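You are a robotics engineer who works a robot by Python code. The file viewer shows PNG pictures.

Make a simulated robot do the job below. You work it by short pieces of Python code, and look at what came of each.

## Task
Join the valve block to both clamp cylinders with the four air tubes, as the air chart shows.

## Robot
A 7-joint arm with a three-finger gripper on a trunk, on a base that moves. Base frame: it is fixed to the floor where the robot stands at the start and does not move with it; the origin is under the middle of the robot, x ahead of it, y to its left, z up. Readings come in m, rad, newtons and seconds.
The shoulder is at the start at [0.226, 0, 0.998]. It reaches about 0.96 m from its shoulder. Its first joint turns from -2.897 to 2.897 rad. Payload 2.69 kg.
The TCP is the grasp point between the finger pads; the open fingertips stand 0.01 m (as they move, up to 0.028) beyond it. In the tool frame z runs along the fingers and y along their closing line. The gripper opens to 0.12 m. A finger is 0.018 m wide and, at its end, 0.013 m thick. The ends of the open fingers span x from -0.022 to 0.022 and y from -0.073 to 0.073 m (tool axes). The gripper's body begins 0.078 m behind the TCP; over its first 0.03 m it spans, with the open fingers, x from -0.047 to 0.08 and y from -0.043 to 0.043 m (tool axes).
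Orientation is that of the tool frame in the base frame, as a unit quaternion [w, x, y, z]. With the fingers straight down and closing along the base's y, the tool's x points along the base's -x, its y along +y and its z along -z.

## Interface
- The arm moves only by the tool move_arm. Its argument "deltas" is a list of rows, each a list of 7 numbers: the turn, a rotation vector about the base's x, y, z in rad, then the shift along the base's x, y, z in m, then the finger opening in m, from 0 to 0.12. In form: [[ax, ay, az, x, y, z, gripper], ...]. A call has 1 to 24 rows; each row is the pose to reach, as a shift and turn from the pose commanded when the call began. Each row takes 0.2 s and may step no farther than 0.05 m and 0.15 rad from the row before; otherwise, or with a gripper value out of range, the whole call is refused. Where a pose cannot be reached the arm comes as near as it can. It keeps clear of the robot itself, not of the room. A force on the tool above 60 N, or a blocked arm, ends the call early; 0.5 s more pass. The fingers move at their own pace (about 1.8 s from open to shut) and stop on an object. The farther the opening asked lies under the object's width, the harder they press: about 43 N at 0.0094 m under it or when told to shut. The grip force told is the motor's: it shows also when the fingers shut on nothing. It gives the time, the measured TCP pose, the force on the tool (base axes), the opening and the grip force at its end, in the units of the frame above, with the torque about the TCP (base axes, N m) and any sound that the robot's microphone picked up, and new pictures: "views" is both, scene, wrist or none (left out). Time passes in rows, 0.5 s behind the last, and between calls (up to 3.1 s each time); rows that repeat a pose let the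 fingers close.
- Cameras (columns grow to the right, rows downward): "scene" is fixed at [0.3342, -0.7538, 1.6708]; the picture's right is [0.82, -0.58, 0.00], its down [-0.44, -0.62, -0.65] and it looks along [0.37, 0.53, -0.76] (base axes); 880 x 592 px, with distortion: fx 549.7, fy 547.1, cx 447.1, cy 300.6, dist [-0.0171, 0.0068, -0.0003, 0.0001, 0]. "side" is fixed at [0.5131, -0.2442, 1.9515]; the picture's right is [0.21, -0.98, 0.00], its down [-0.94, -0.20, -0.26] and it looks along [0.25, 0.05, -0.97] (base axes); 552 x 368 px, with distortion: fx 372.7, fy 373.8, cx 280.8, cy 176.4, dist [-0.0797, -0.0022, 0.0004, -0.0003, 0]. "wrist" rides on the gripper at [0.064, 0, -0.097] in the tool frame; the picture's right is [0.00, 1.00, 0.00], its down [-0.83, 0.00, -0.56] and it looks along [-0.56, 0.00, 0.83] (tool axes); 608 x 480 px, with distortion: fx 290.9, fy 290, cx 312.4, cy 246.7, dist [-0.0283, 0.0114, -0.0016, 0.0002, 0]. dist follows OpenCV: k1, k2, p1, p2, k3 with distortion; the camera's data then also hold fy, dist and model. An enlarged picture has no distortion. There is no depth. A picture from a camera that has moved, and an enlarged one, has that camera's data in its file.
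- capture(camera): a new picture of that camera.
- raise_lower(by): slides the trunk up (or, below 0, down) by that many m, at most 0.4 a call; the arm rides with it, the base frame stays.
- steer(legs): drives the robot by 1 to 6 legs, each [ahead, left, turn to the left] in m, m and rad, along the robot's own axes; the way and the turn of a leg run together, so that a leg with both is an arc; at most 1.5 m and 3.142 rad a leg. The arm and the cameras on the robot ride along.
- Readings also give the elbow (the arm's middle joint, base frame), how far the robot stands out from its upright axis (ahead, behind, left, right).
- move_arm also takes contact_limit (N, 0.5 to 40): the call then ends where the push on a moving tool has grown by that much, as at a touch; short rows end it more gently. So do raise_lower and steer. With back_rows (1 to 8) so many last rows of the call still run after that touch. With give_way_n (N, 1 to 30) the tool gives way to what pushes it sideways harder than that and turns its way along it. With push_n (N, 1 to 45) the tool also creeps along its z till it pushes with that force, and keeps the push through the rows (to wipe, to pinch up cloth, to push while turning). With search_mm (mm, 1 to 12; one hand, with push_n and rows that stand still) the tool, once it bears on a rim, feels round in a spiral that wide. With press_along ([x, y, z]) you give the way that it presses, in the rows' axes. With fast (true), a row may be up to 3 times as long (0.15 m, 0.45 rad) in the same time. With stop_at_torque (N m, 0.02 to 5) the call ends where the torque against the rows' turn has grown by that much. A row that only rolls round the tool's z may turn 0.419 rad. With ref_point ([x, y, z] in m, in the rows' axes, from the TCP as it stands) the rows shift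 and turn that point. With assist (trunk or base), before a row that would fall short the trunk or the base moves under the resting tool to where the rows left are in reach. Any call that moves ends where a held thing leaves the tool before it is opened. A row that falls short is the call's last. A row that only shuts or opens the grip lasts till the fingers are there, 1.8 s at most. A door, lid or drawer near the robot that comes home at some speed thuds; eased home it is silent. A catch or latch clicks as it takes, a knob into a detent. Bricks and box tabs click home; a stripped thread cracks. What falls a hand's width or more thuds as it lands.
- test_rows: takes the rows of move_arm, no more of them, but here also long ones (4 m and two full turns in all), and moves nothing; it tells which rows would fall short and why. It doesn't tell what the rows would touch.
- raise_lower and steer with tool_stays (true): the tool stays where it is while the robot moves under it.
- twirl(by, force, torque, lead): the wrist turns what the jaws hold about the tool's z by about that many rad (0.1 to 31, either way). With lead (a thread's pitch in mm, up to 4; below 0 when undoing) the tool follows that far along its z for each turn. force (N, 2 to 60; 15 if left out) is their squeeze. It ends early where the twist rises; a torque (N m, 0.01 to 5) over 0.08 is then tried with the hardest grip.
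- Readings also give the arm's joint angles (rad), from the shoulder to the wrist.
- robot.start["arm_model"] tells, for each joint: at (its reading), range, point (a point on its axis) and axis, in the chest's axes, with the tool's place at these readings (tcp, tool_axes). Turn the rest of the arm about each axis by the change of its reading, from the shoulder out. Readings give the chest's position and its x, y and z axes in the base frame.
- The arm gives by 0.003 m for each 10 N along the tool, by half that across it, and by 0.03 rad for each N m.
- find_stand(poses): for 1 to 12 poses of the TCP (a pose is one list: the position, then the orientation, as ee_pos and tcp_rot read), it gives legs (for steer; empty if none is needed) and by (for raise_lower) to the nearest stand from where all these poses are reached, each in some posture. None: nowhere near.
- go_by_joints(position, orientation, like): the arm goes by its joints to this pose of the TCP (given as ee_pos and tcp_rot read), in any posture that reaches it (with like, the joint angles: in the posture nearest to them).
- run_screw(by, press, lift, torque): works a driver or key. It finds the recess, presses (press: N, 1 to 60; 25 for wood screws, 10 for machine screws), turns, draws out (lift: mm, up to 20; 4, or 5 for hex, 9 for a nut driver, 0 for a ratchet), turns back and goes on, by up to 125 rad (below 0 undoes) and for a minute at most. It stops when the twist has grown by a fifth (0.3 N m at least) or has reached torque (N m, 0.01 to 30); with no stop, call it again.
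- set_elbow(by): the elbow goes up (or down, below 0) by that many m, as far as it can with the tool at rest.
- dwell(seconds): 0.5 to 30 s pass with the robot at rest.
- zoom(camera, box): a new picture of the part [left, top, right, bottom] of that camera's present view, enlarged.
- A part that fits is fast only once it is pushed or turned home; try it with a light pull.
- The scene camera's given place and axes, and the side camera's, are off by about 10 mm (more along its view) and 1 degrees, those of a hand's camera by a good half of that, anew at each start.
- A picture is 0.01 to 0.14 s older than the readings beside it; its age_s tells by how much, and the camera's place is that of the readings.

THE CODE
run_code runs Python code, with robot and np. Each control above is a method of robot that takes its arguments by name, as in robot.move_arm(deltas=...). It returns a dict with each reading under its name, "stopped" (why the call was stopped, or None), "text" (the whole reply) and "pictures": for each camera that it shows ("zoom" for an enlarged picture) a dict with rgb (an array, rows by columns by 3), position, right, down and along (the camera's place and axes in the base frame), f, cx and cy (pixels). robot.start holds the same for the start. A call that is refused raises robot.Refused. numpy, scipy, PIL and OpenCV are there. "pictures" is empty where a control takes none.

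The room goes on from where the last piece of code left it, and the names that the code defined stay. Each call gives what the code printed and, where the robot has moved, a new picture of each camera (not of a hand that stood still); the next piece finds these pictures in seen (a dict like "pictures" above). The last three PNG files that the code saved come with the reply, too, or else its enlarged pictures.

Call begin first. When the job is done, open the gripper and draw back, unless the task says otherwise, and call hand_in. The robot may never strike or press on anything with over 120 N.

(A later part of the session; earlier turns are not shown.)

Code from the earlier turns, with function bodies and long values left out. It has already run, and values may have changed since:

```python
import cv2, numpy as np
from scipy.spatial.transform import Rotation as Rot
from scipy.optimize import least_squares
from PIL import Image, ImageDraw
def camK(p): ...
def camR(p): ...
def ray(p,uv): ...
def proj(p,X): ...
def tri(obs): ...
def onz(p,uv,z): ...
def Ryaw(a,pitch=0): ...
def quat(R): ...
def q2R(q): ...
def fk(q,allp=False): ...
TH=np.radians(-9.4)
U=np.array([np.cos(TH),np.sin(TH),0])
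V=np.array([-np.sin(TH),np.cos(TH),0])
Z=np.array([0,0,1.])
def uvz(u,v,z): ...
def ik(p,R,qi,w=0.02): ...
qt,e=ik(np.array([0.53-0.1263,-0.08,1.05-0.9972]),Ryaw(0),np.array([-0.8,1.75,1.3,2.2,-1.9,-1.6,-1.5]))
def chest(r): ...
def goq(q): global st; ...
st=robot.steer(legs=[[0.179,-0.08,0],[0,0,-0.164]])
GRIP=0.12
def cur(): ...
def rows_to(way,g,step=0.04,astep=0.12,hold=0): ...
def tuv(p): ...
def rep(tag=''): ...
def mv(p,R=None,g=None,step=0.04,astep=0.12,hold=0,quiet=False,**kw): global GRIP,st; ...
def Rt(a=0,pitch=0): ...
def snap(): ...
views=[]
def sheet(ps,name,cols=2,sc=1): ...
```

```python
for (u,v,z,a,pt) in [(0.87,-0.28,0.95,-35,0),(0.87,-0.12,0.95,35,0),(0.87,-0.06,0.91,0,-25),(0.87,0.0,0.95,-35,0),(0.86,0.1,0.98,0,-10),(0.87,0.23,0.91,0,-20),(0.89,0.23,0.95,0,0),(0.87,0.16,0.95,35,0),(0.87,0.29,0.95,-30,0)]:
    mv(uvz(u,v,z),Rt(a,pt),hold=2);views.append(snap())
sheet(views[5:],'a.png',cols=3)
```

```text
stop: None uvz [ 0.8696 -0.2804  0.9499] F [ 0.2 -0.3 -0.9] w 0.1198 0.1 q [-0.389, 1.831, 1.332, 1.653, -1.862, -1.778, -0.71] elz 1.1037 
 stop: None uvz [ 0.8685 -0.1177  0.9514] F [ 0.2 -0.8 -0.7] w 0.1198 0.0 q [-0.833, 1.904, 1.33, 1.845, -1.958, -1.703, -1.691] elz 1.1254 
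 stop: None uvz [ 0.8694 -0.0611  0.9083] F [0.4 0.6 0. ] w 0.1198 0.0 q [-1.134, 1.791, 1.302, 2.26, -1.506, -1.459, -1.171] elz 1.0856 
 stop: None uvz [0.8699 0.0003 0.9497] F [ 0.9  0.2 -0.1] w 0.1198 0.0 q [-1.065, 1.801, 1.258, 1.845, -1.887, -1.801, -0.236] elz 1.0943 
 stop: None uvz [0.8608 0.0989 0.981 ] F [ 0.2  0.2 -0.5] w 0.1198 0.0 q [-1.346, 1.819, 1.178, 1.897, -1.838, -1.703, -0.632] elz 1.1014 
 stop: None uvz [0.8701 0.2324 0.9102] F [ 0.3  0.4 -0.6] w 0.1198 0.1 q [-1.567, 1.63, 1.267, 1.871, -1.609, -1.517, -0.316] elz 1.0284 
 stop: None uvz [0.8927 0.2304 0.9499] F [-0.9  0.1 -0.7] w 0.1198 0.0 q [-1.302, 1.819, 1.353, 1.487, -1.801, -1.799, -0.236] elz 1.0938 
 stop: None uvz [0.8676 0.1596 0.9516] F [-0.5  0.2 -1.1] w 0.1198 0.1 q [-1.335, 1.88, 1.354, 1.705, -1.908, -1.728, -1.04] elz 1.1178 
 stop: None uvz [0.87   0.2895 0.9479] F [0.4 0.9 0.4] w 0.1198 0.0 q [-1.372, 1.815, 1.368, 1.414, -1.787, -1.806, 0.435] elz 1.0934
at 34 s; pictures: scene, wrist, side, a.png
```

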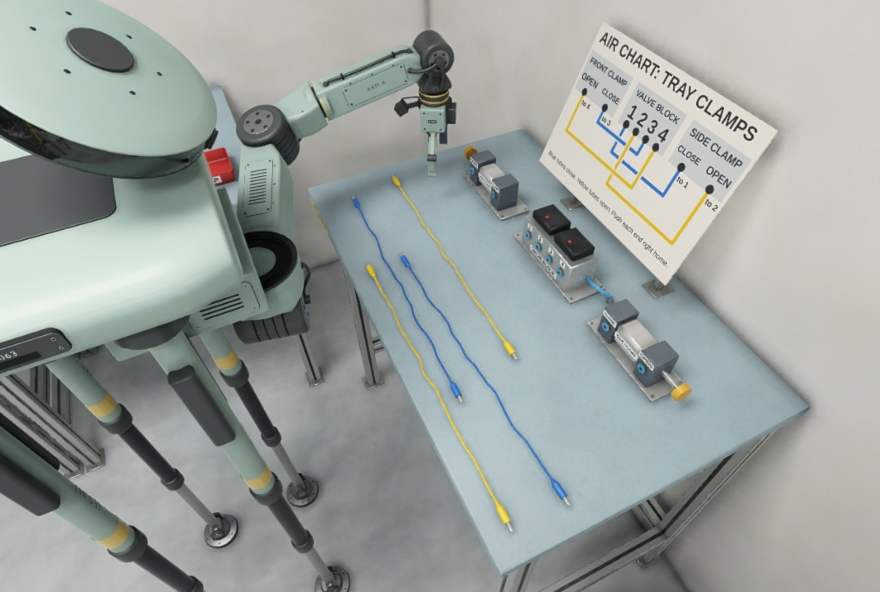

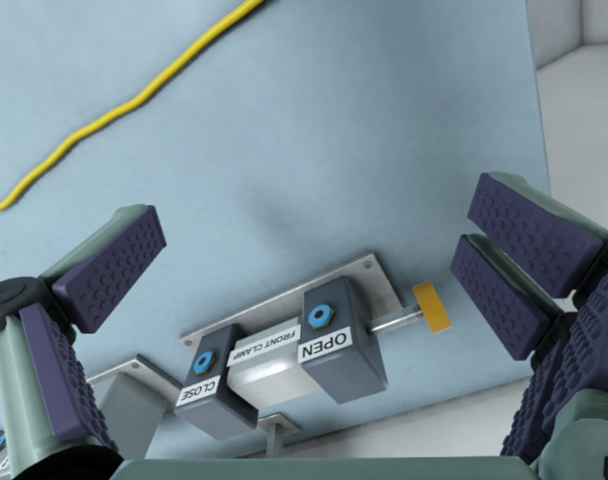

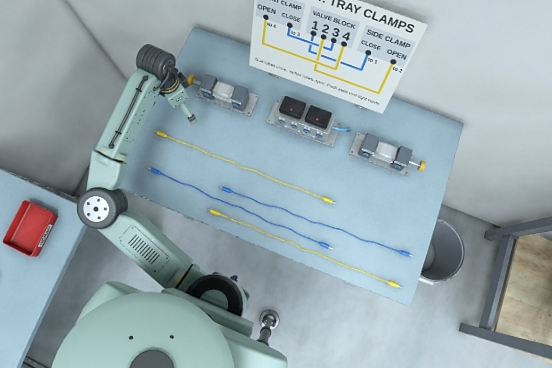

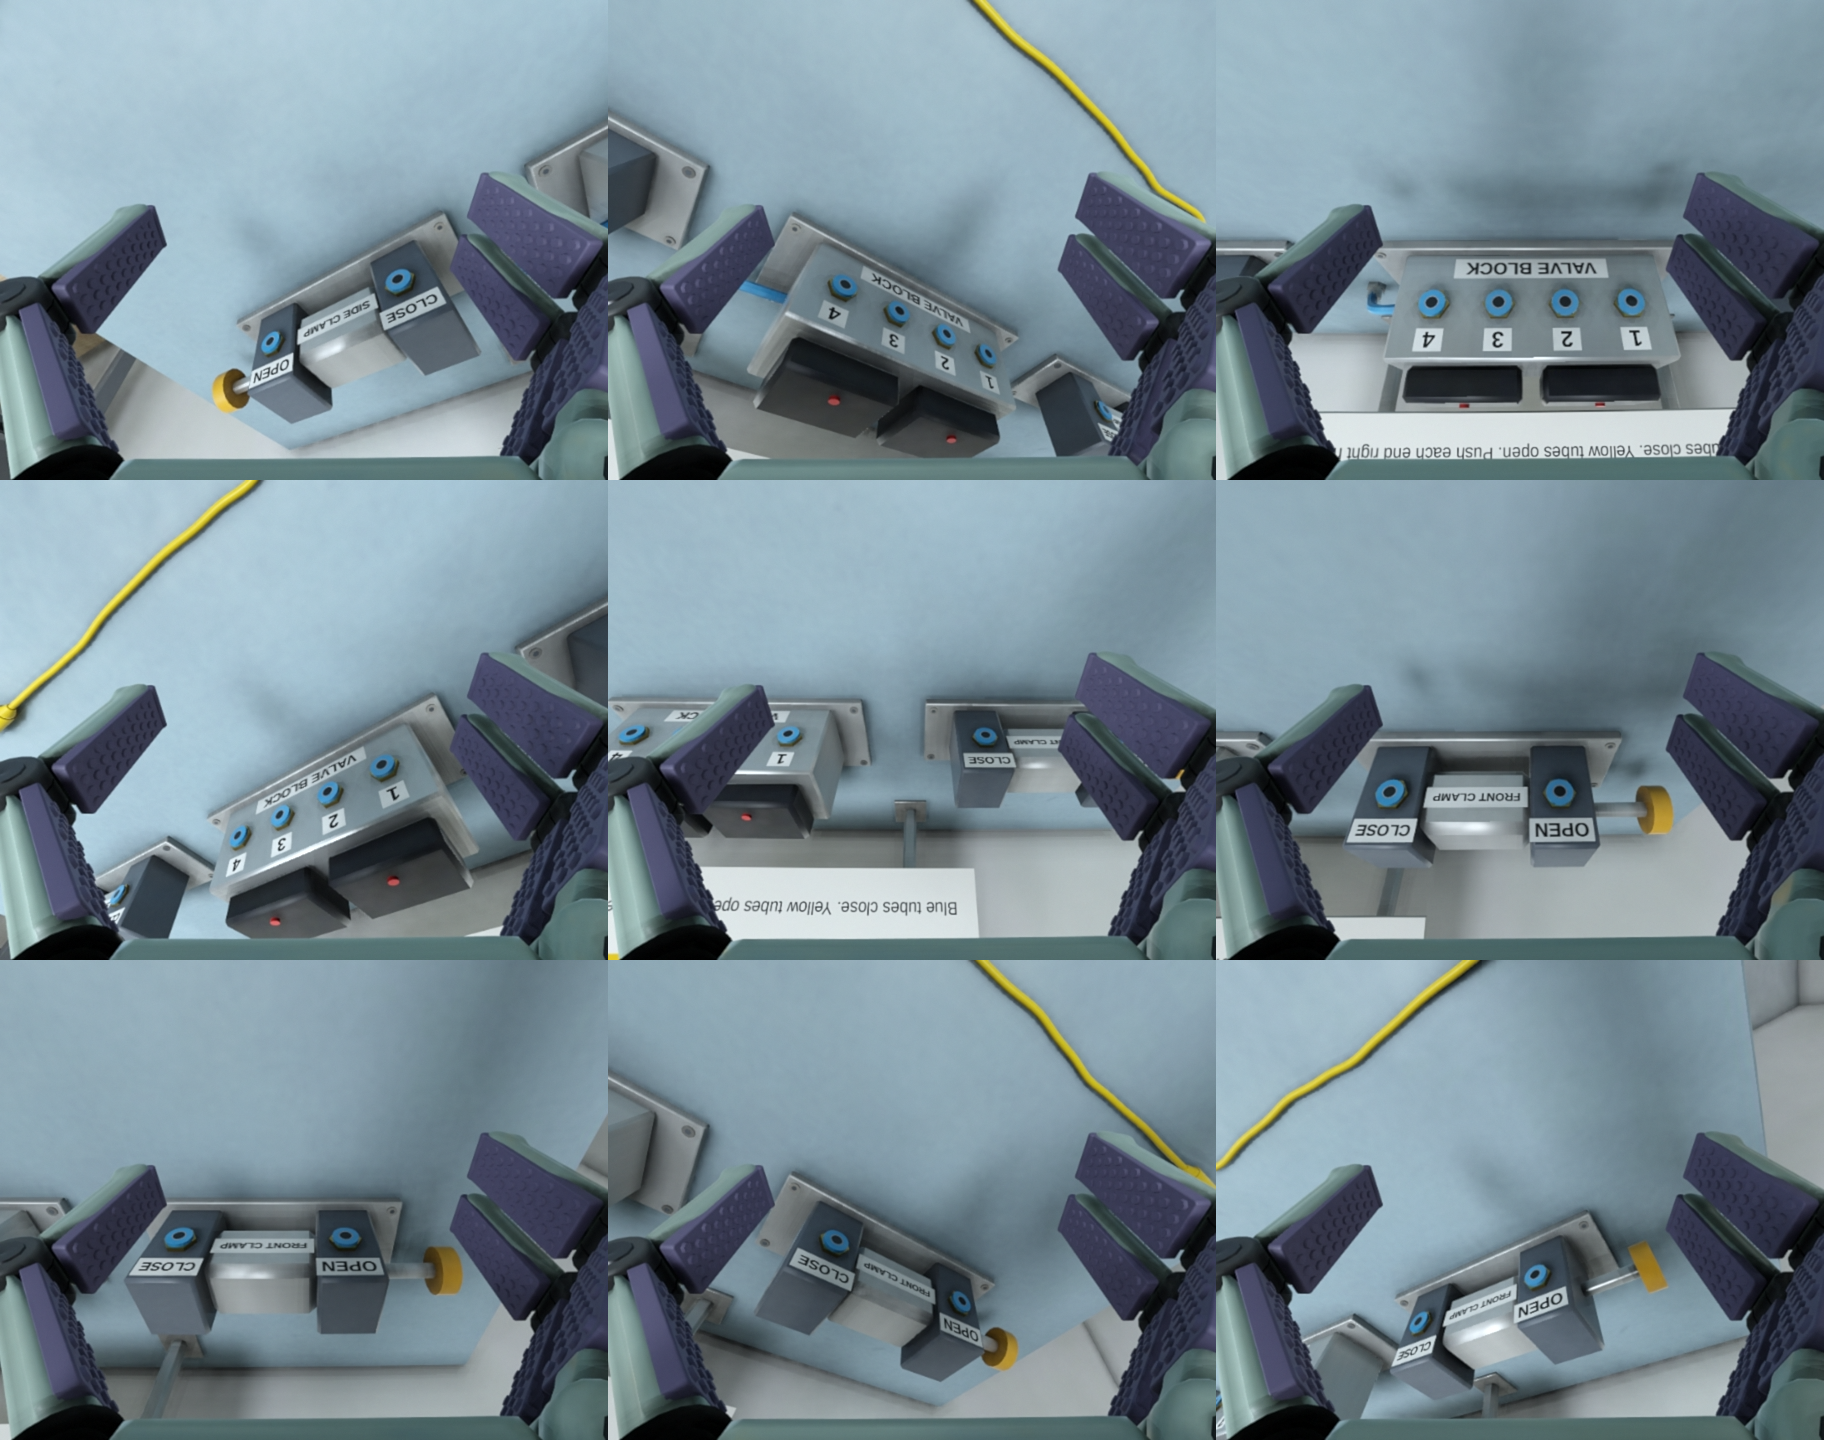

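```python
man=[{'P4':(247,319),'P3':(290,319),'P2':(333,319),'P1':(377,318)},
{'P4':(220,280),'P3':(281,280),'P2':(341,280),'P1':(401,280)},
{'SC':(213,263),'P4':(423,264)},
{'SO':(218,290),'SC':(376,289)},
{'SO':(224,324),'SC':(371,324)},
{'SO':(270,342),'SC':(399,280)},
{'P4':(236,286),'P3':(290,312),'P2':(337,334),'P1':(379,354)},
{'P4':(215,302),'P3':(283,302),'P2':(349,301),'P1':(415,301)},
{'P4':(239,355),'P3':(281,335),'P2':(329,312),'P1':(384,285)},
{'P1':(180,254),'FC':(377,255)},
{'FC':(174,312),'FO':(343,311)},
{'FC':(179,276),'FO':(346,276)},
{'FC':(226,279),'FO':(353,341)},
{'FC':(203,361),'FO':(319,315)}]
def bore(p,uv,rad=9,dbg=None):
    im=p['rgb'].astype(np.float32);x,y=int(round(uv[0])),int(round(uv[1]));s=8
    c=cv2.resize(im[y-rad:y+rad+1,x-rad:x+rad+1],None,fx=s,fy=s,interpolation=cv2.INTER_CUBIC)
    b=c[...,2];n=c.shape[0];m=n//2
    w=b[m-2*s:m+2*s,m-2*s:m+2*s];j,i=np.unravel_index(w.argmin(),w.shape);j+=m-2*s;i+=m-2*s
    hi=np.percentile(b[(c[...,2]-c[...,0])>50],60)
    _,lab=cv2.connectedComponents((b<(b[j,i]+hi)/2).astype(np.uint8))
    mk=lab==lab[j,i];yy,xx=np.nonzero(mk)
    if dbg is not None:
        d=np.clip(c,0,255).astype(np.uint8).copy();cs,_=cv2.findContours(mk.astype(np.uint8),cv2.RETR_EXTERNAL,cv2.CHAIN_APPROX_NONE);cv2.drawContours(d,cs,-1,(255,0,0),1);dbg.append(d)
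    return np.array([(xx.mean()+.5)/s-.5+x-rad,(yy.mean()+.5)/s-.5+y-rad])
dbg=[];obs=[]
for i,m in enumerate(man):
    for k,uv in m.items(): obs.append((i,k,bore(views[i],uv,dbg=dbg)))
sheet(dbg,'a.png',cols=10)
names=['FO','FC','P1','P2','P3','P4','SC','SO']
def corr(p,x):
    R=camR(p);R2=R@Rot.from_rotvec(x[:3]).as_matrix()
    q=dict(p);q['position']=np.array(p['position'])+R@x[3:6];q['right'],q['down'],q['along']=R2.T;return q
X0=np.array([tri([(views[i],uv) for i,k,uv in obs if k==n])[0] for n in names])
def res(x):
    X=x[6:].reshape(-1,3);cs=[corr(v,x) for v in views]
    return np.concatenate([proj(cs[i],X[names.index(k)])[0]-uv for i,k,uv in obs]+[x[:3]/0.01*0.5,x[3:6]/0.005*0.5])
s=least_squares(res,np.r_[np.zeros(6),X0.ravel()],x_scale=0.001)
print('rms',np.sqrt(np.mean(s.fun**2)),'corr',s.x[:6]);cov=np.linalg.inv(s.jac.T@s.jac)*np.mean(s.fun**2);print('sd',np.sqrt(np.diag(cov))[:12])
HE=s.x[:6];PORT={n:s.x[6+3*i:9+3*i] for i,n in enumerate(names)}
for n in names: print(n,tuv(PORT[n]))
for j,(i,k,uv) in enumerate(obs): print(i,k,s.fun[2*j:2*j+2].round(1),end='; ')
```

```text
rms 0.8219717446111405 corr [ 0.0092 -0.0012  0.0012  0.0007  0.0015  0.01  ]
sd [0.0035 0.0037 0.0022 0.0008 0.0011 0.0009 0.0006 0.0005 0.0011 0.0005 0.0005 0.0011]
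FO [0.9457 0.2497 0.9013]
FC [0.9457 0.1492 0.902 ]
P1 [ 0.9443 -0.0003  0.9026]
P2 [ 0.9442 -0.04    0.9026]
P3 [ 0.9439 -0.0799  0.9028]
P4 [ 0.9445 -0.1201  0.9028]
SC [ 0.9465 -0.2696  0.9011]
SO [ 0.9473 -0.371   0.9007]
0 P4 [-0.8  0.2]; 0 P3 [-0.7  0.1]; 0 P2 [-0.7  0.1]; 0 P1 [-0.8  0.5]; 1 P4 [-0.7  1.6]; 1 P3 [-0.7  1.2]; 1 P2 [-0.7  1.3]; 1 P1 [-0.9  1.5]; 2 SC [ 1.2 -0.6]; 2 P4 [ 0.6 -1. ]; 3 SO [-0.4 -0.5]; 3 SC [-0.5 -0.4]; 4 SO [-0.3  0.6]; 4 SC [-0.7  1.5]; 5 SO [ 0.8 -0.4]; 5 SC [-0.1 -0.3]; 6 P4 [0.1 0.3]; 6 P3 [0.5 0.3]; 6 P2 [0.3 0.2]; 6 P1 [-0.1  0.4]; 7 P4 [-0.3 -0.1]; 7 P3 [0.  0.2]; 7 P2 [0.4 0.2]; 7 P1 [0.7 0.7]; 8 P4 [ 0.6 -1.4]; 8 P3 [ 0.1 -1.6]; 8 P2 [-0.2 -1.6]; 8 P1 [-0.4 -1.4]; 9 P1 [ 0.4 -1.5]; 9 FC [ 0.3 -0.3]; 10 FC [ 0.1 -0.2]; 10 FO [ 0.6 -0.3]; 11 FC [-1.3 -0.1]; 11 FO [-1.3 -0.3]; 12 FC [ 0.9 -0.9]; 12 FO [ 1.2 -1.2]; 13 FC [1.7 1.6]; 13 FO [1.1 1.8];
at 34 s; pictures: a.png
```

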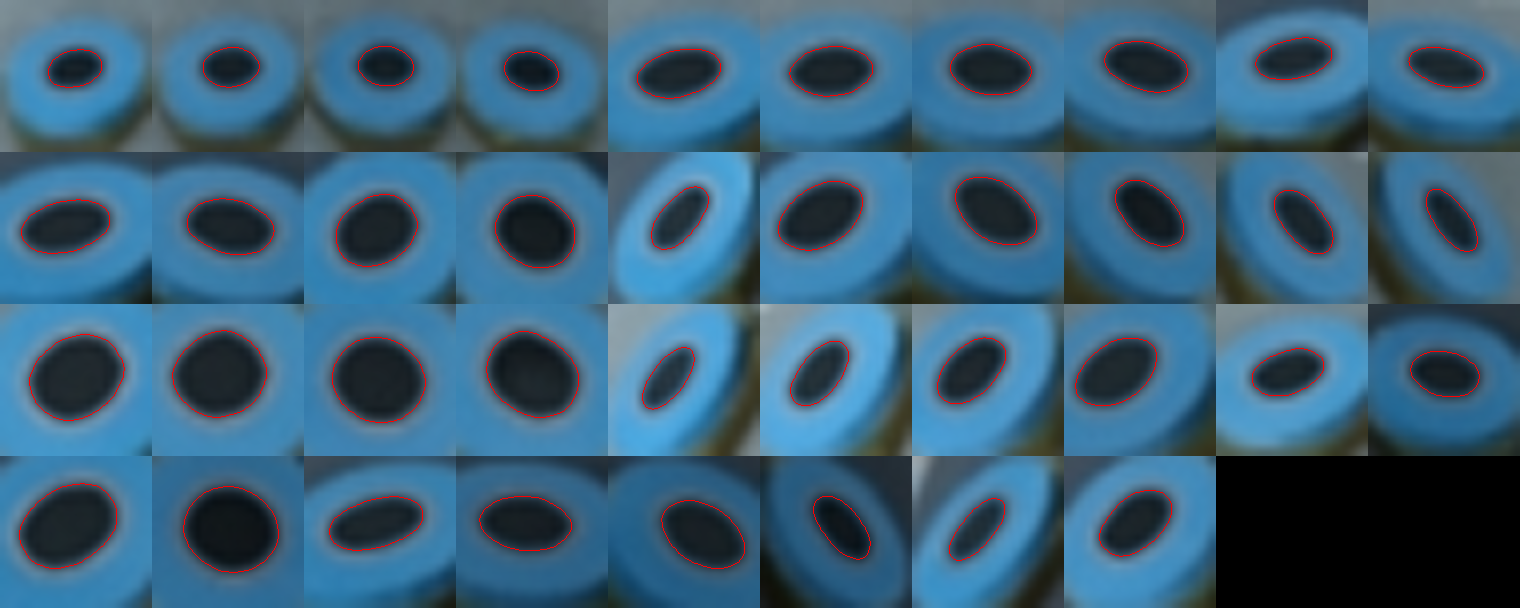

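```python
def wsnap(): 
    p=snap();q=corr(p,HE);q['raw']=p;return q
pv=[]
mv(uvz(0.80,0.33,0.98),Rt(20),g=0.035,hold=2);pv.append(wsnap())
mv(uvz(0.80,0.33,0.94),Rt(90),hold=2);pv.append(wsnap())
mv(uvz(0.80,0.27,0.94),Rt(90),g=0.014,hold=2);pv.append(wsnap())
sheet(pv,'a.png')
p=pv[-1];P,R=p['tcp'];print('cam in tool',R.T@(p['position']-P));print(R.T@camR(p))
```

```text
stop: None uvz [0.8009 0.3315 0.9801] F [ 0.  -0.2 -1. ] w 0.0345 0.0 q [-1.569, 1.899, 1.351, 1.482, -1.878, -1.806, -0.332] elz 1.1195 
 stop: None uvz [0.7986 0.3281 0.94  ] F [-0.6  0.7  0. ] w 0.0345 0.0 q [-1.602, 1.95, 1.494, 1.548, -1.951, -1.651, -1.55] elz 1.1328 
 stop: None uvz [0.7984 0.2701 0.94  ] F [0.4 0.6 0.9] w 0.0137 0.1 q [-1.606, 1.932, 1.422, 1.703, -1.951, -1.662, -1.707] elz 1.1312 
cam in tool [ 0.0571 -0.0009 -0.0891]
[[ 0.0001 -0.8352 -0.5499]
 [ 1.      0.0003 -0.0004]
 [ 0.0006 -0.55    0.8351]]
at 40 s; pictures: scene, wrist, side, a.png
```

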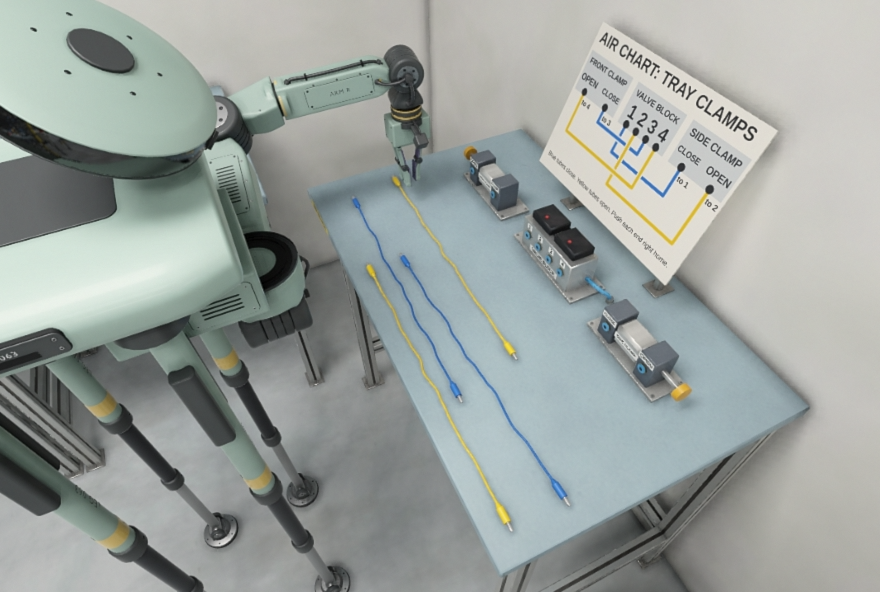

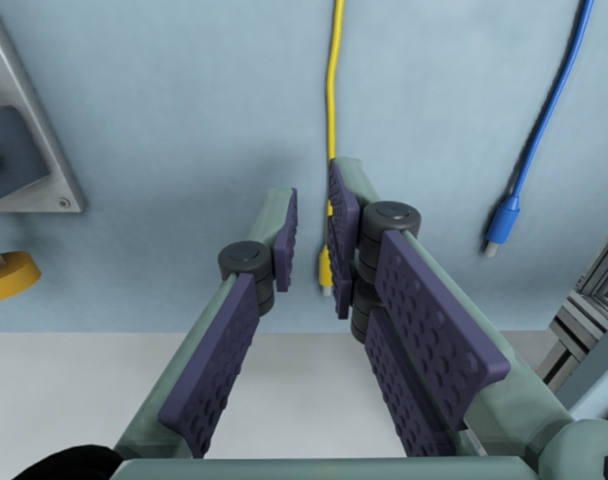

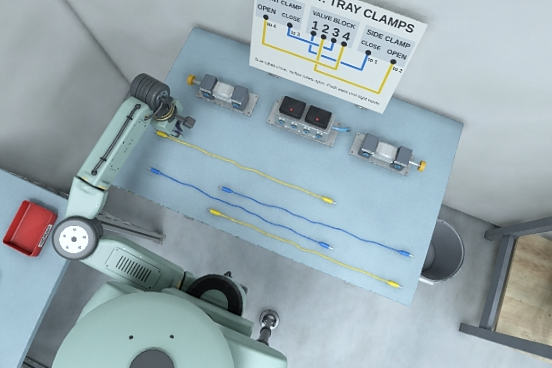

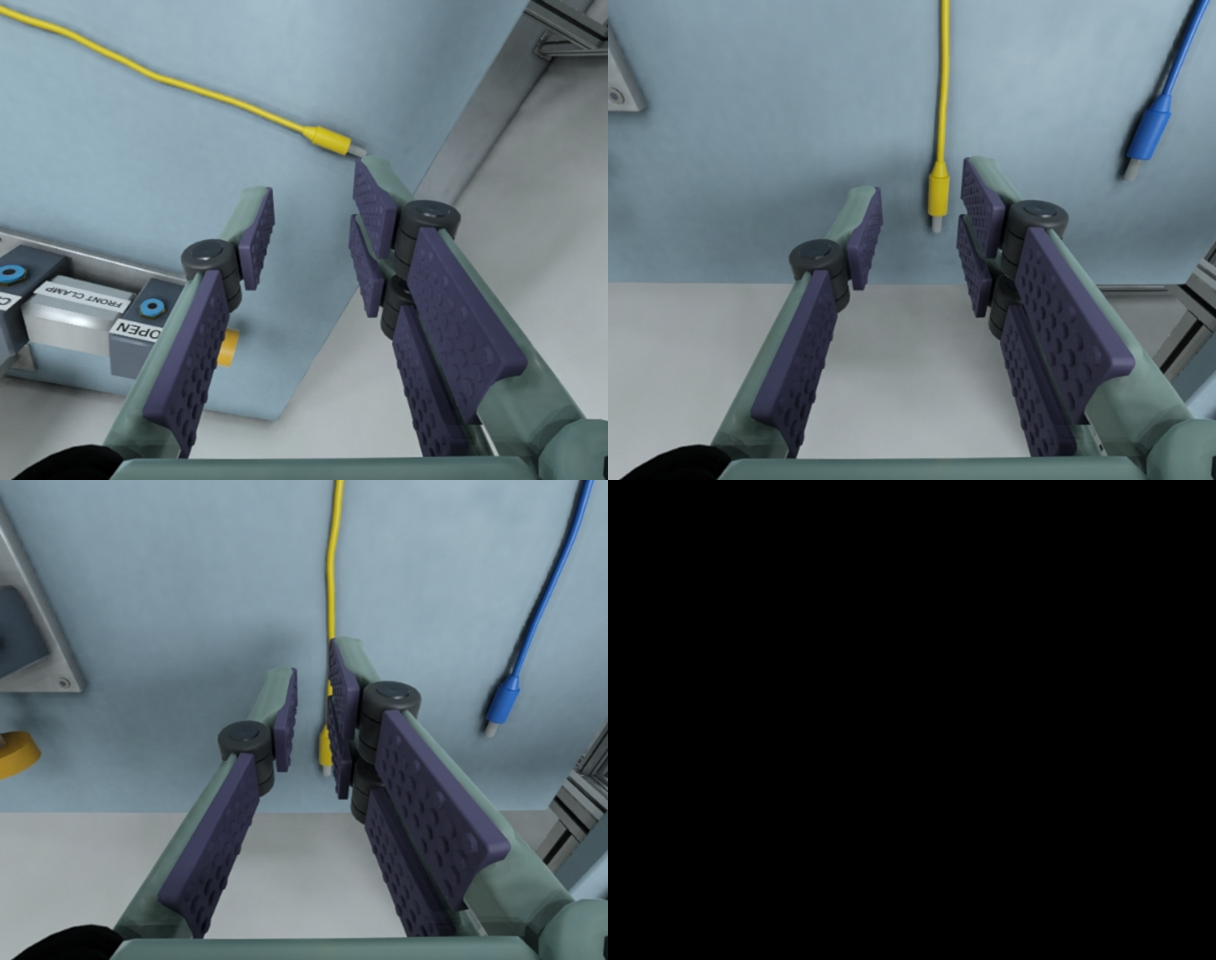

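```python
def wzoom(box):
    r=robot.zoom(camera='wrist',box=[int(b) for b in box]);p=r['pictures']['zoom'];p['tcp']=cur();return p
def wz(X,half=60):
    w=wsnap();c=proj(w,X)[0];hw=half*608/480
    x0=np.clip(c[0]-hw,0,608-2*hw);y0=np.clip(c[1]-half,0,480-2*half)
    z=wzoom([x0,y0,x0+2*hw,y0+2*half])
    # correction: the zoom is a turned virtual camera at the same place
    D=camR(w)@camR(w['raw']).T;q=dict(z);q['position']=w['position'];q['right'],q['down'],q['along']=(D@camR(z)).T
    return q,w
X,e=tri([(pv[1],(329,232)),(pv[2],(327,296))]);print(tuv(X),e)
X2,e=tri([(pv[1],(519,180)),(pv[2],(490,257))]);print(tuv(X2),e)
Xc=X-0.025*V
mv(uvz(0.84,0.33,0.93),Rt(0),g=0.06,hold=2);za,wa=wz(Xc,55)
mv(uvz(0.76,0.33,0.91),Rt(0,-10),hold=2);zb,wb=wz(Xc,55)
for z in (za,zb): print({k:v for k,v in z.items() if k not in('rgb','tcp')},z['rgb'].shape)
sheet([za,zb],'a.png')
```

```text
[0.7889 0.3625 0.8687] [np.float64(0.0003760391633924744), np.float64(0.000376039163392248)]
[0.6789 0.3275 0.8679] [np.float64(0.001098696066757095), np.float64(0.0010986960667567994)]
 stop: None uvz [0.843  0.3284 0.9297] F [-0.1  0.8  0.3] w 0.0604 0.1 q [-1.454, 1.784, 1.381, 1.419, -1.761, -1.791, 0.002] elz 1.0805 
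 stop: None uvz [0.7594 0.3321 0.9092] F [0.1 0.5 0.1] w 0.0604 0.0 q [-1.805, 1.672, 1.29, 1.803, -1.731, -1.639, -0.033] elz 1.0485 
{'position': array([0.8296, 0.1972, 1.0189]), 'right': array([ 0.1653,  0.9865, -0.0044]), 'down': array([ 0.8272, -0.1361,  0.5452]), 'along': array([ 0.5371, -0.0937, -0.8381]), 'f': 1240.0, 'cx': 226.0, 'cy': 1018.8, 'age_s': 0.034} (480, 608, 3)
{'position': array([0.7316, 0.2135, 0.9883]), 'right': array([0.1558, 0.9879, 0.0008]), 'down': array([ 0.7151, -0.1133,  0.6898]), 'along': array([ 0.6815, -0.1069, -0.7241]), 'f': 1259.8, 'cx': 253.4, 'cy': 312.5, 'age_s': 0.034} (480, 608, 3)
at 45 s; pictures: scene, wrist, side, a.png
```

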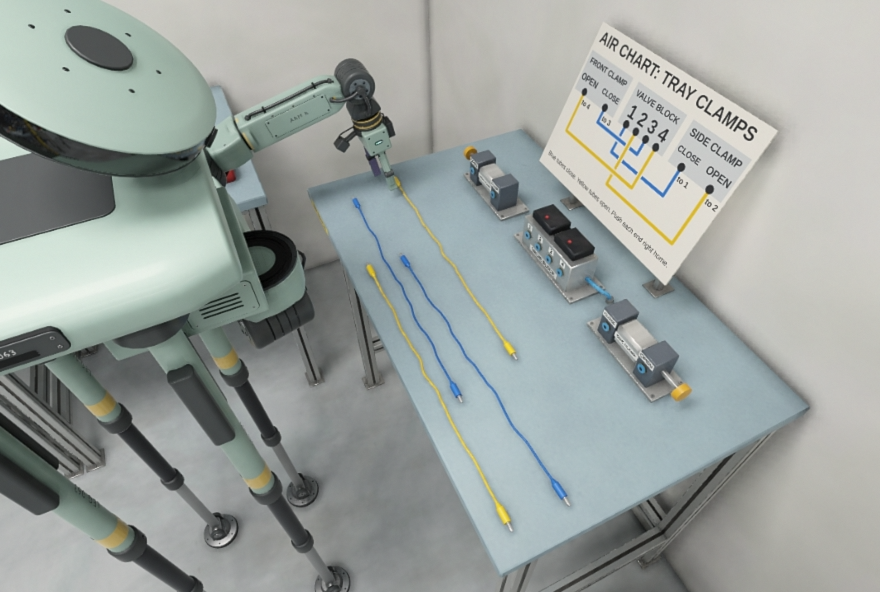

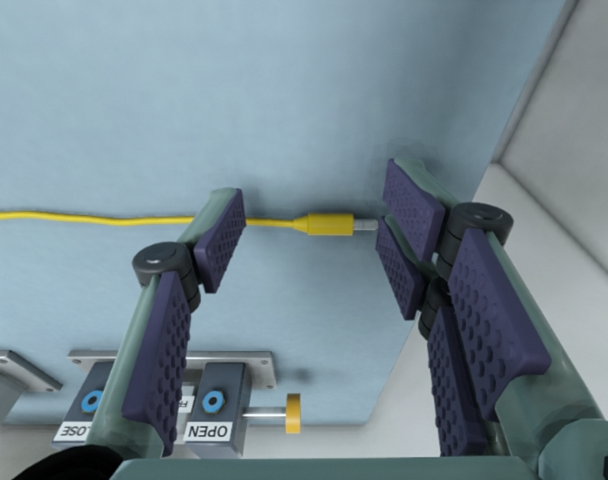

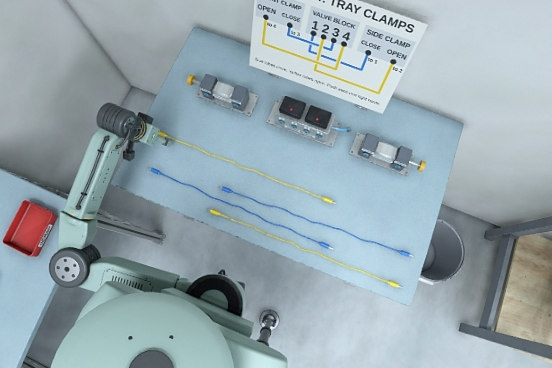

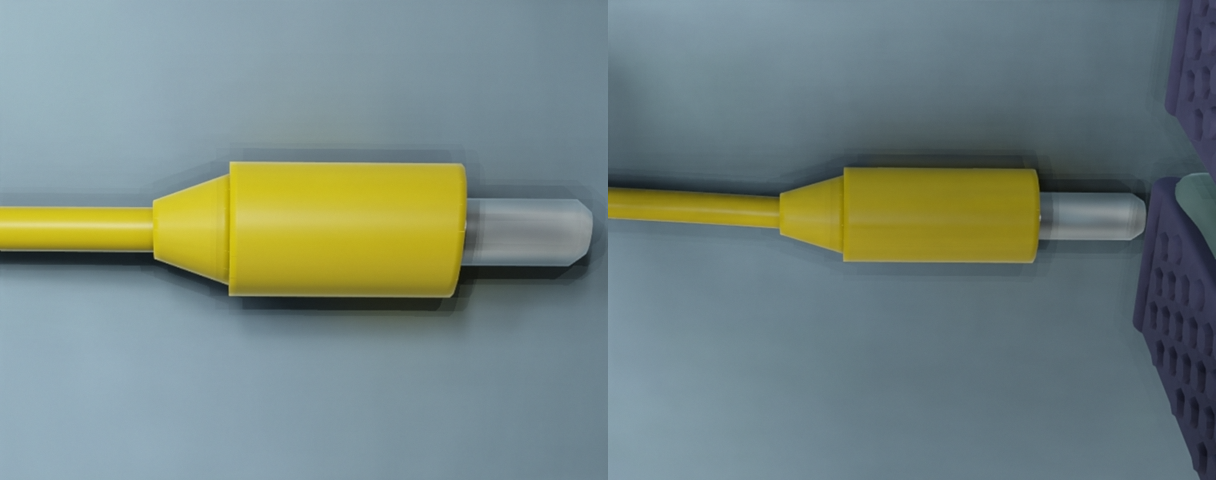

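```python
for nm,a,b in [('rear top',(230,162),(845-608,167)),('rear bot',(229,295),(843-608,261)),('front top',(462,164),(1037-608,169)),('front bot',(453,297),(1033-608,263)),('rear mid',(229.5,228),(844-608,214)),('front mid',(457.5,230.5),(1035-608,216)),('tip',(589,232),(1144-608,216)),('cone',(153,229),(780-608,214))]:
    X,e=tri([(za,a),(zb,b)]);print(nm,tuv(X),np.round(e,4))
Xm,_=tri([(za,(229.5,228)),(zb,(236,214))]);o,v1=ray(za,(230,162));o,v2=ray(za,(229,295));print('dia',np.arccos(v1@v2)*np.linalg.norm(Xm-o))
o,v1=ray(za,(520,199));o,v2=ray(za,(520,266));print('pin dia',np.arccos(v1@v2)*np.linalg.norm(Xm+0.03*V-o))
mv(uvz(0.85,0.33,0.93),Rt(90),g=0.012,hold=2)
mv(uvz(0.85,0.33,0.902),Rt(90),hold=2)
mv(uvz(0.85,0.33,0.875),Rt(90),step=0.0015,contact_limit=3)
print(st['text'])
```

```text
rear top [0.7819 0.3293 0.8623] [0.0004 0.0004]
rear bot [0.7936 0.3292 0.8667] [0.0005 0.0005]
front top [0.7821 0.3534 0.8622] [0.0005 0.0005]
front bot [0.7938 0.3533 0.8666] [0.0002 0.0002]
rear mid [0.7876 0.3292 0.8645] [0.0005 0.0005]
front mid [0.7879 0.3533 0.8644] [0.0004 0.0004]
tip [0.7881 0.3672 0.864 ] [0.0004 0.0004]
cone [0.7877 0.3212 0.8645] [0.0005 0.0005]
dia 0.01178070634995006
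pin dia 0.005984817988990403
 stop: None uvz [0.8502 0.3287 0.9315] F [ 0.5 -0.6 -0.8] w 0.012 0.0 q [-1.442, 1.855, 1.464, 1.391, -1.836, -1.73, -1.55] elz 1.1039 
 stop: None uvz [0.8496 0.3305 0.9026] F [ 0.1 -0.8  0.1] w 0.012 0.1 q [-1.461, 1.827, 1.499, 1.436, -1.813, -1.669, -1.56] elz 1.0907 
 stop: stopped in row 12: the force on the tool changed by as much as was asked; the commanded pose now lies on the row's line, as far along as the tool got uvz [0.8495 0.3299 0.8871] F [0.5 0.8 0.3] w 0.012 0.1 q [-1.463, 1.805, 1.51, 1.45, -1.794, -1.653, -1.576] elz 1.0826 
clock: 51.8
ee_pos: [0.892, 0.1867, 0.8871]
tcp_rot: [0.003, -0.648, 0.761, -0.001]
contact_force: [0.6, 0.7, 0.3]
torque: [0.0, 0.02, -0.01]
width: 0.012
finger_force: 0.1
joint angles: [-1.463, 1.805, 1.51, 1.45, -1.794, -1.653, -1.576]
elbow: [0.5311, 0.2123, 1.0826]
joints allow a turn about the tool's z of: [4.538, -1.396]
trunk travel left (down, up): [-0.575, 0.038]
robot x, y, heading: [0.1829, -0.0793, -0.158]
stands out: [0.7, 0.306, 0.434, 0.306]
chest position: [0.3067, -0.0985, 0.9974]
chest axes: [[0.987, -0.1605, 0.0], [0.1605, 0.987, 0.0], [0.0, 0.0, 1.0]]
stopped in row 12: the force on the tool changed by as much as was asked; the commanded pose now lies on the row's line, as far along as the tool got
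at 52 s; pictures: scene, wrist, side
```

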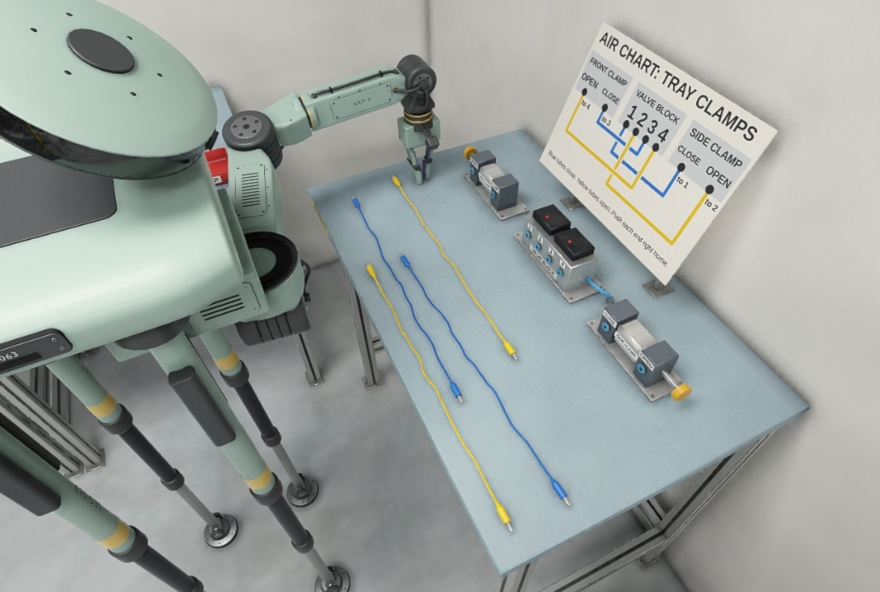

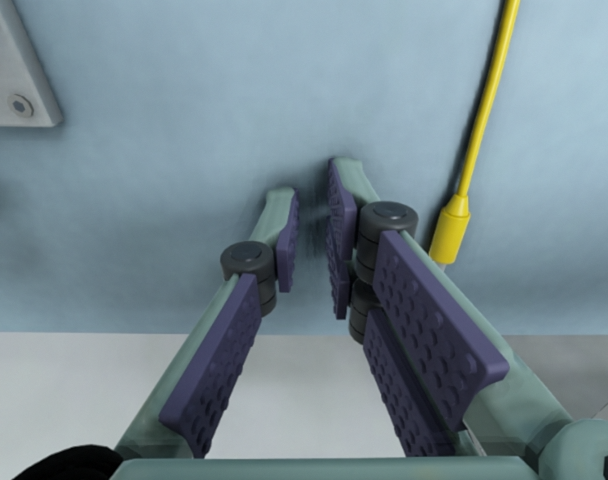

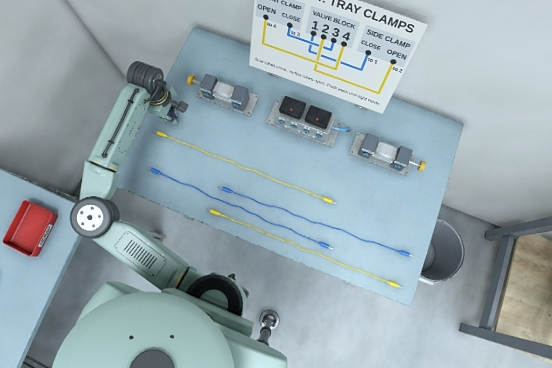

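```python
from scipy.optimize import minimize
ZP=0.8645
def cmask(rgb,col):
    h=cv2.cvtColor(cv2.GaussianBlur(rgb,(3,3),0),cv2.COLOR_RGB2HSV).astype(float);H,Sa,Va=h[...,0],h[...,1]/255,h[...,2]
    if col=='y': return ((H>15)&(H<40)&(Sa>0.5)&(Va>50))
    return ((H>102)&(H<116)&(Sa>0.6)&(Va>50))
def fmask(rgb):
    h=cv2.cvtColor(cv2.GaussianBlur(rgb,(5,5),0),cv2.COLOR_RGB2HSV).astype(float);H,Sa,Va=h[...,0],h[...,1]/255,h[...,2]
    m=((H>116)&(H<150)&(Sa>0.12))|(Va<45)
    return cv2.dilate(m.astype(np.uint8),np.ones((7,7),np.uint8))>0
ang=np.linspace(0,2*np.pi,36,endpoint=False)
def circ(c,d,r):
    a=np.cross(d,Z);a/=np.linalg.norm(a);b=np.cross(d,a);return c+r*(np.outer(np.cos(ang),a)+np.outer(np.sin(ang),b))
PARTS={'sl':[(0,.006),(-.024,.006)],'cone':[(-.024,.005),(-.032,.0028)],'tube':[(-.032,.002),(-.036,.002)],'pin':[(0,.003),(.0125,.003),(.014,.002)]}
def hull(p,F,d,k):
    P=proj(p,np.vstack([circ(F+s*d,d,r) for s,r in PARTS[k]]))
    return cv2.convexHull(np.round(P*16).astype(np.int32))
def rend(p,F,d,ks=('sl','cone','tube')):
    im=np.zeros(p['rgb'].shape[:2],np.uint8)
    for k in ks: cv2.fillConvexPoly(im,hull(p,F,d,k),255,cv2.LINE_AA,4)
    return cv2.erode(im,np.ones((1,1),np.uint8))/255.
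def overlay(p,F,d,extra=()):
    im=p['rgb'].copy()
    for k in ('sl','cone','pin'): cv2.polylines(im,[hull(p,F,d,k)],True,(255,0,0),1,cv2.LINE_AA,4)
    for X in extra:
        cv2.polylines(im,[np.round(proj(p,circ(X,U,.003))*16).astype(np.int32)],True,(0,255,0),1,cv2.LINE_AA,4)
    return im
def dirv(yaw,pit=0): 
    a=np.radians(yaw)+TH;b=np.radians(pit);return np.array([np.cos(a)*np.cos(b),np.sin(a)*np.cos(b),np.sin(b)])
def fit_table(p,col,F0,yaw0,z=None):
    m=cmask(p['rgb'],col).astype(float);w=1-fmask(p['rgb'])*(m==0)
    mb=cv2.GaussianBlur(m,(0,0),1.5)
    def un(x): return np.array([F0[0]+x[0]/1e3,F0[1]+x[1]/1e3,z or ZP]),dirv(yaw0+x[2]*2)
    def c(x): return np.sum(w*(rend(p,*un(x))-mb)**2)
    x=np.zeros(3)
    for sc in (3,1):
        x=minimize(c,x,method='Nelder-Mead',options=dict(initial_simplex=x+np.vstack([np.zeros(3),np.eye(3)*sc]),xatol=.02,fatol=1)).x
    F,d=un(x);return F,yaw0+x[2]*2
def gpose(F,yaw,front=0.0225,z=0.888):
    P=F-front*dirv(yaw);P[2]=z;return P,Rt(yaw)
mv(uvz(0.85,0.33,0.91),Rt(90),g=0.035)
F0=uvz(0.7879,0.3533,ZP);P,R=gpose(F0,89,z=0.91)
mv(P,R,hold=2)
z,w=wz(F0-0.01*V,65);F,yaw=fit_table(z,'y',F0,89);print(tuv(F),yaw)
sheet([overlay(z,F,dirv(yaw))],'a.png',1)
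```

```text
stop: None uvz [0.8503 0.3291 0.9082] F [-0.5 -0.3 -0.1] w 0.0353 0.1 q [-1.454, 1.826, 1.48, 1.424, -1.815, -1.693, -1.56] elz 1.0937 
 stop: None uvz [0.7874 0.3305 0.9106] F [-0.3  0.2 -0.4] w 0.0353 0.0 q [-1.637, 1.829, 1.44, 1.614, -1.836, -1.684, -1.562] elz 1.0952 
[0.7887 0.3507 0.8645] 89.65478558151719
at 53 s; pictures: scene, wrist, side, a.png
```

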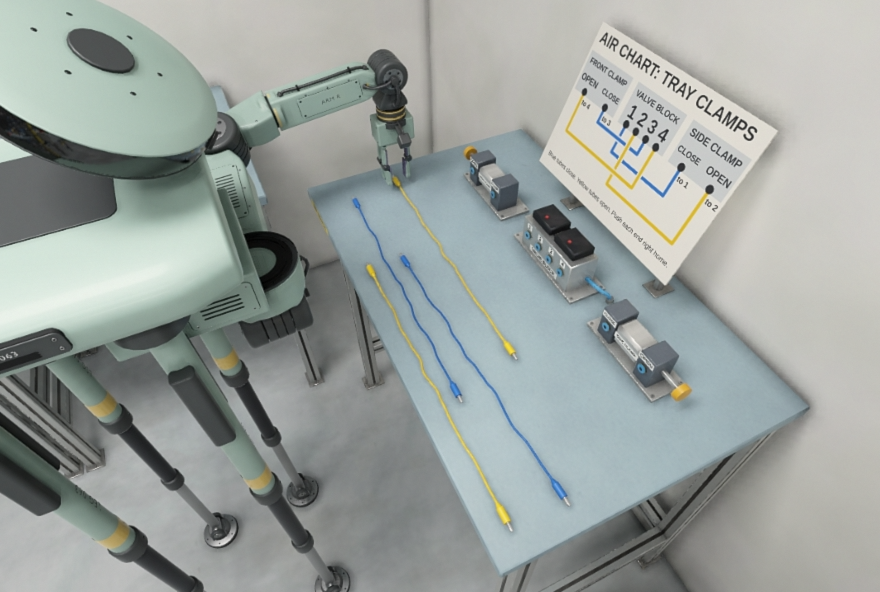

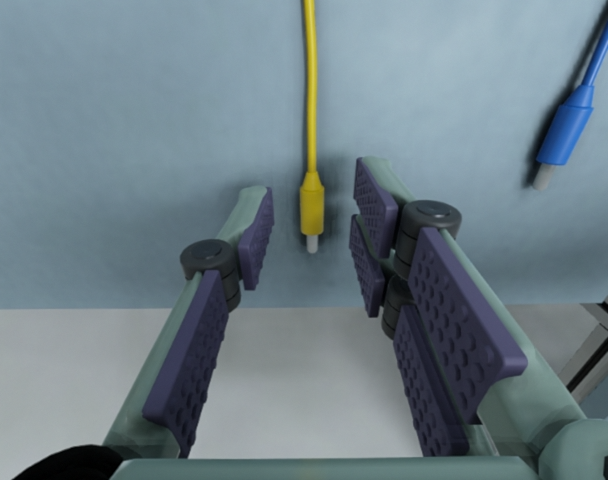

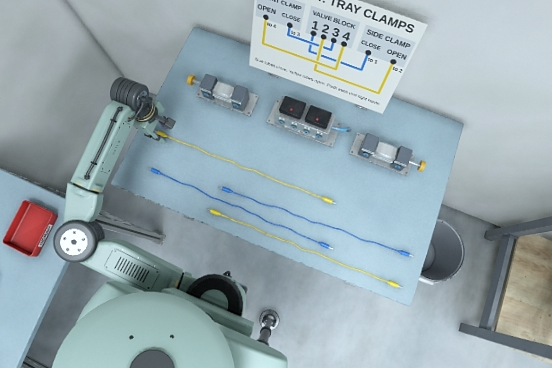

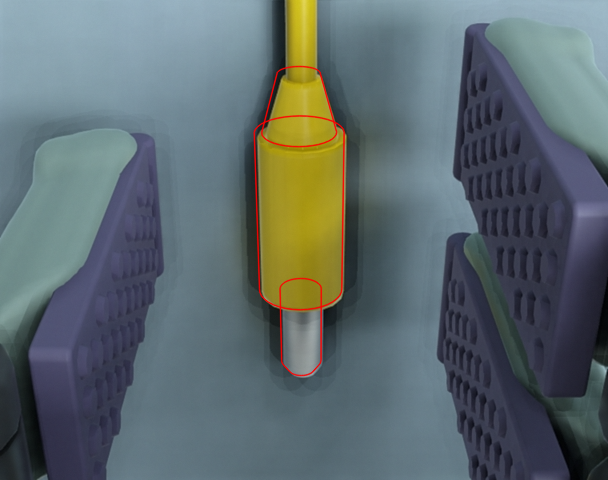

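```python
P,R=gpose(F+0.001*dirv(yaw),yaw,z=0.8885)
mv(P,R,g=0.026,step=0.006,hold=2,contact_limit=6)
z,w=wz(F-0.01*dirv(yaw),65);F,yaw=fit_table(z,'y',F,yaw);print(tuv(F),yaw)
P,R=cur();print('in tool',R.T@(F-P),R.T@dirv(yaw))
sheet([overlay(z,F,dirv(yaw))],'a.png',1)
```

```text
stop: None uvz [0.7887 0.3307 0.8891] F [-0.1 -0.7 -0.3] w 0.0261 0.0 q [-1.63, 1.801, 1.466, 1.63, -1.805, -1.667, -1.585] elz 1.0837 
[0.7874 0.3513 0.8645] 90.94654555013727
in tool [-0.0206  0.0012  0.0247] [-0.9998  0.021   0.0025]
at 55 s; pictures: scene, wrist, side, a.png
```

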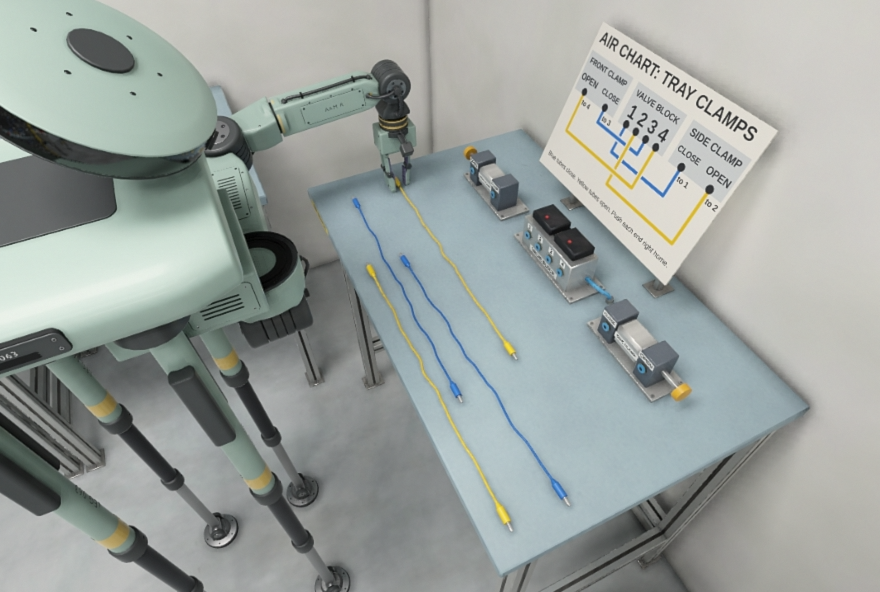

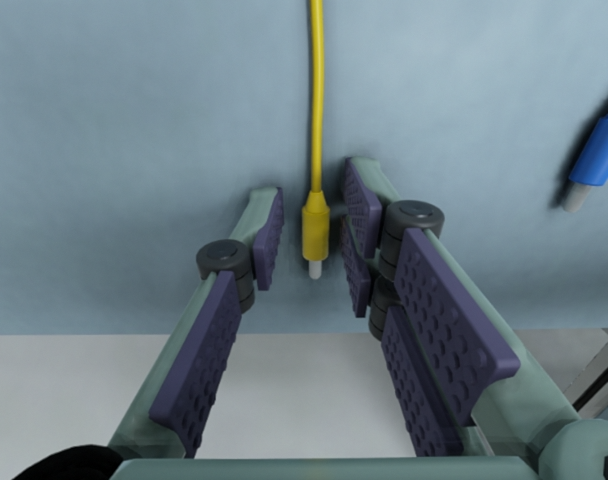

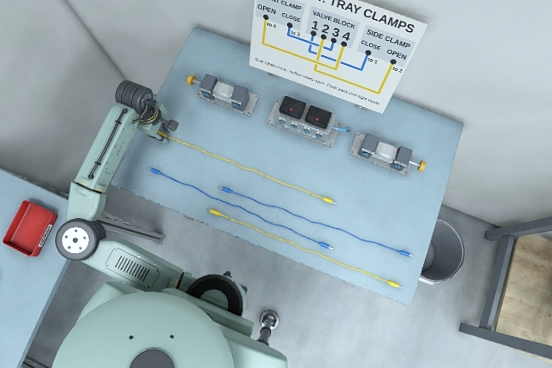

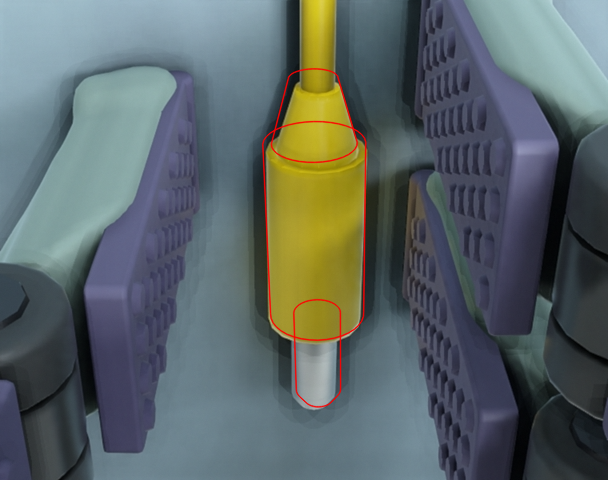

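```python
def rel(d,rv=(0,0,0),n=1,g=None,hold=0,quiet=False,**kw):
    global st,GRIP
    if g is not None: GRIP=g
    d=np.array(d,float);rv=np.array(rv,float)
    rows=[[float(x) for x in np.r_[rv*i/n,d*i/n,GRIP]] for i in range(1,n+1)];rows+=[rows[-1]]*hold
    st=robot.move_arm(deltas=rows,**kw)
    if not quiet: rep()
    return st
rel([0,0,-0.008],n=12,contact_limit=5)
z,w=wz(F-0.01*dirv(yaw),65)
def fit_free(p,col,F0,yaw0,pit0=0,free=(0,1,2,3),prior=None):
    m=cmask(p['rgb'],col).astype(float);w=1-fmask(p['rgb'])*(m==0)
    mb=cv2.GaussianBlur(m,(0,0),1.0);free=list(free);n=len(free)
    def un(y):
        x=np.zeros(5);x[free]=y;return F0+x[:3]/1e3,yaw0+x[3]*2,pit0+x[4]*2
    def c(y):
        F,a,b=un(y);return np.sum(w*(rend(p,F,dirv(a,b))-mb)**2)
    x=np.zeros(n)
    for sc in (2,1,.5):
        x=minimize(c,x,method='Nelder-Mead',options=dict(initial_simplex=x+np.vstack([np.zeros(n),np.eye(n)*sc]),xatol=.02,fatol=1)).x
    return un(x)
def rend(p,F,d,ks=('sl','cone','tube')):
    h,w_=p['rgb'].shape[:2];im=np.zeros((h*2,w_*2),np.uint8)
    for k in ks: cv2.fillConvexPoly(im,hull(p,F,d,k)*2+8,255,cv2.LINE_8,4)
    return cv2.resize(im,(w_,h),interpolation=cv2.INTER_AREA)/255.
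PARTS['sl']=[(0,.0059),(-.024,.0059)];PARTS['cone']=[(-.024,.0048),(-.032,.0027)];PARTS['tube']=[(-.032,.0019),(-.036,.0019)]
Ff,a,b=fit_free(z,'y',F,yaw);P,R=cur();print(tuv(Ff),a,b,'in tool',R.T@(Ff-P))
mk=np.repeat((cmask(z['rgb'],'y')*200+fmask(z['rgb'])*50).astype(np.uint8)[...,None],3,2)
sheet([overlay(z,Ff,dirv(a)),mk],'a.png',2)
```

```text
stop: stopped in row 7: the force on the tool changed by as much as was asked; the commanded pose now lies on the row's line, as far along as the tool got uvz [0.7887 0.3306 0.8887] F [-0.1  0.7  1.1] w 0.0261 0.1 q [-1.63, 1.799, 1.464, 1.632, -1.803, -1.667, -1.585] elz 1.0867 
[0.7875 0.3517 0.8642] 90.46855783876966 0.0 in tool [-0.0211  0.0011  0.0246]
at 57 s; pictures: scene, wrist, side, a.png
```

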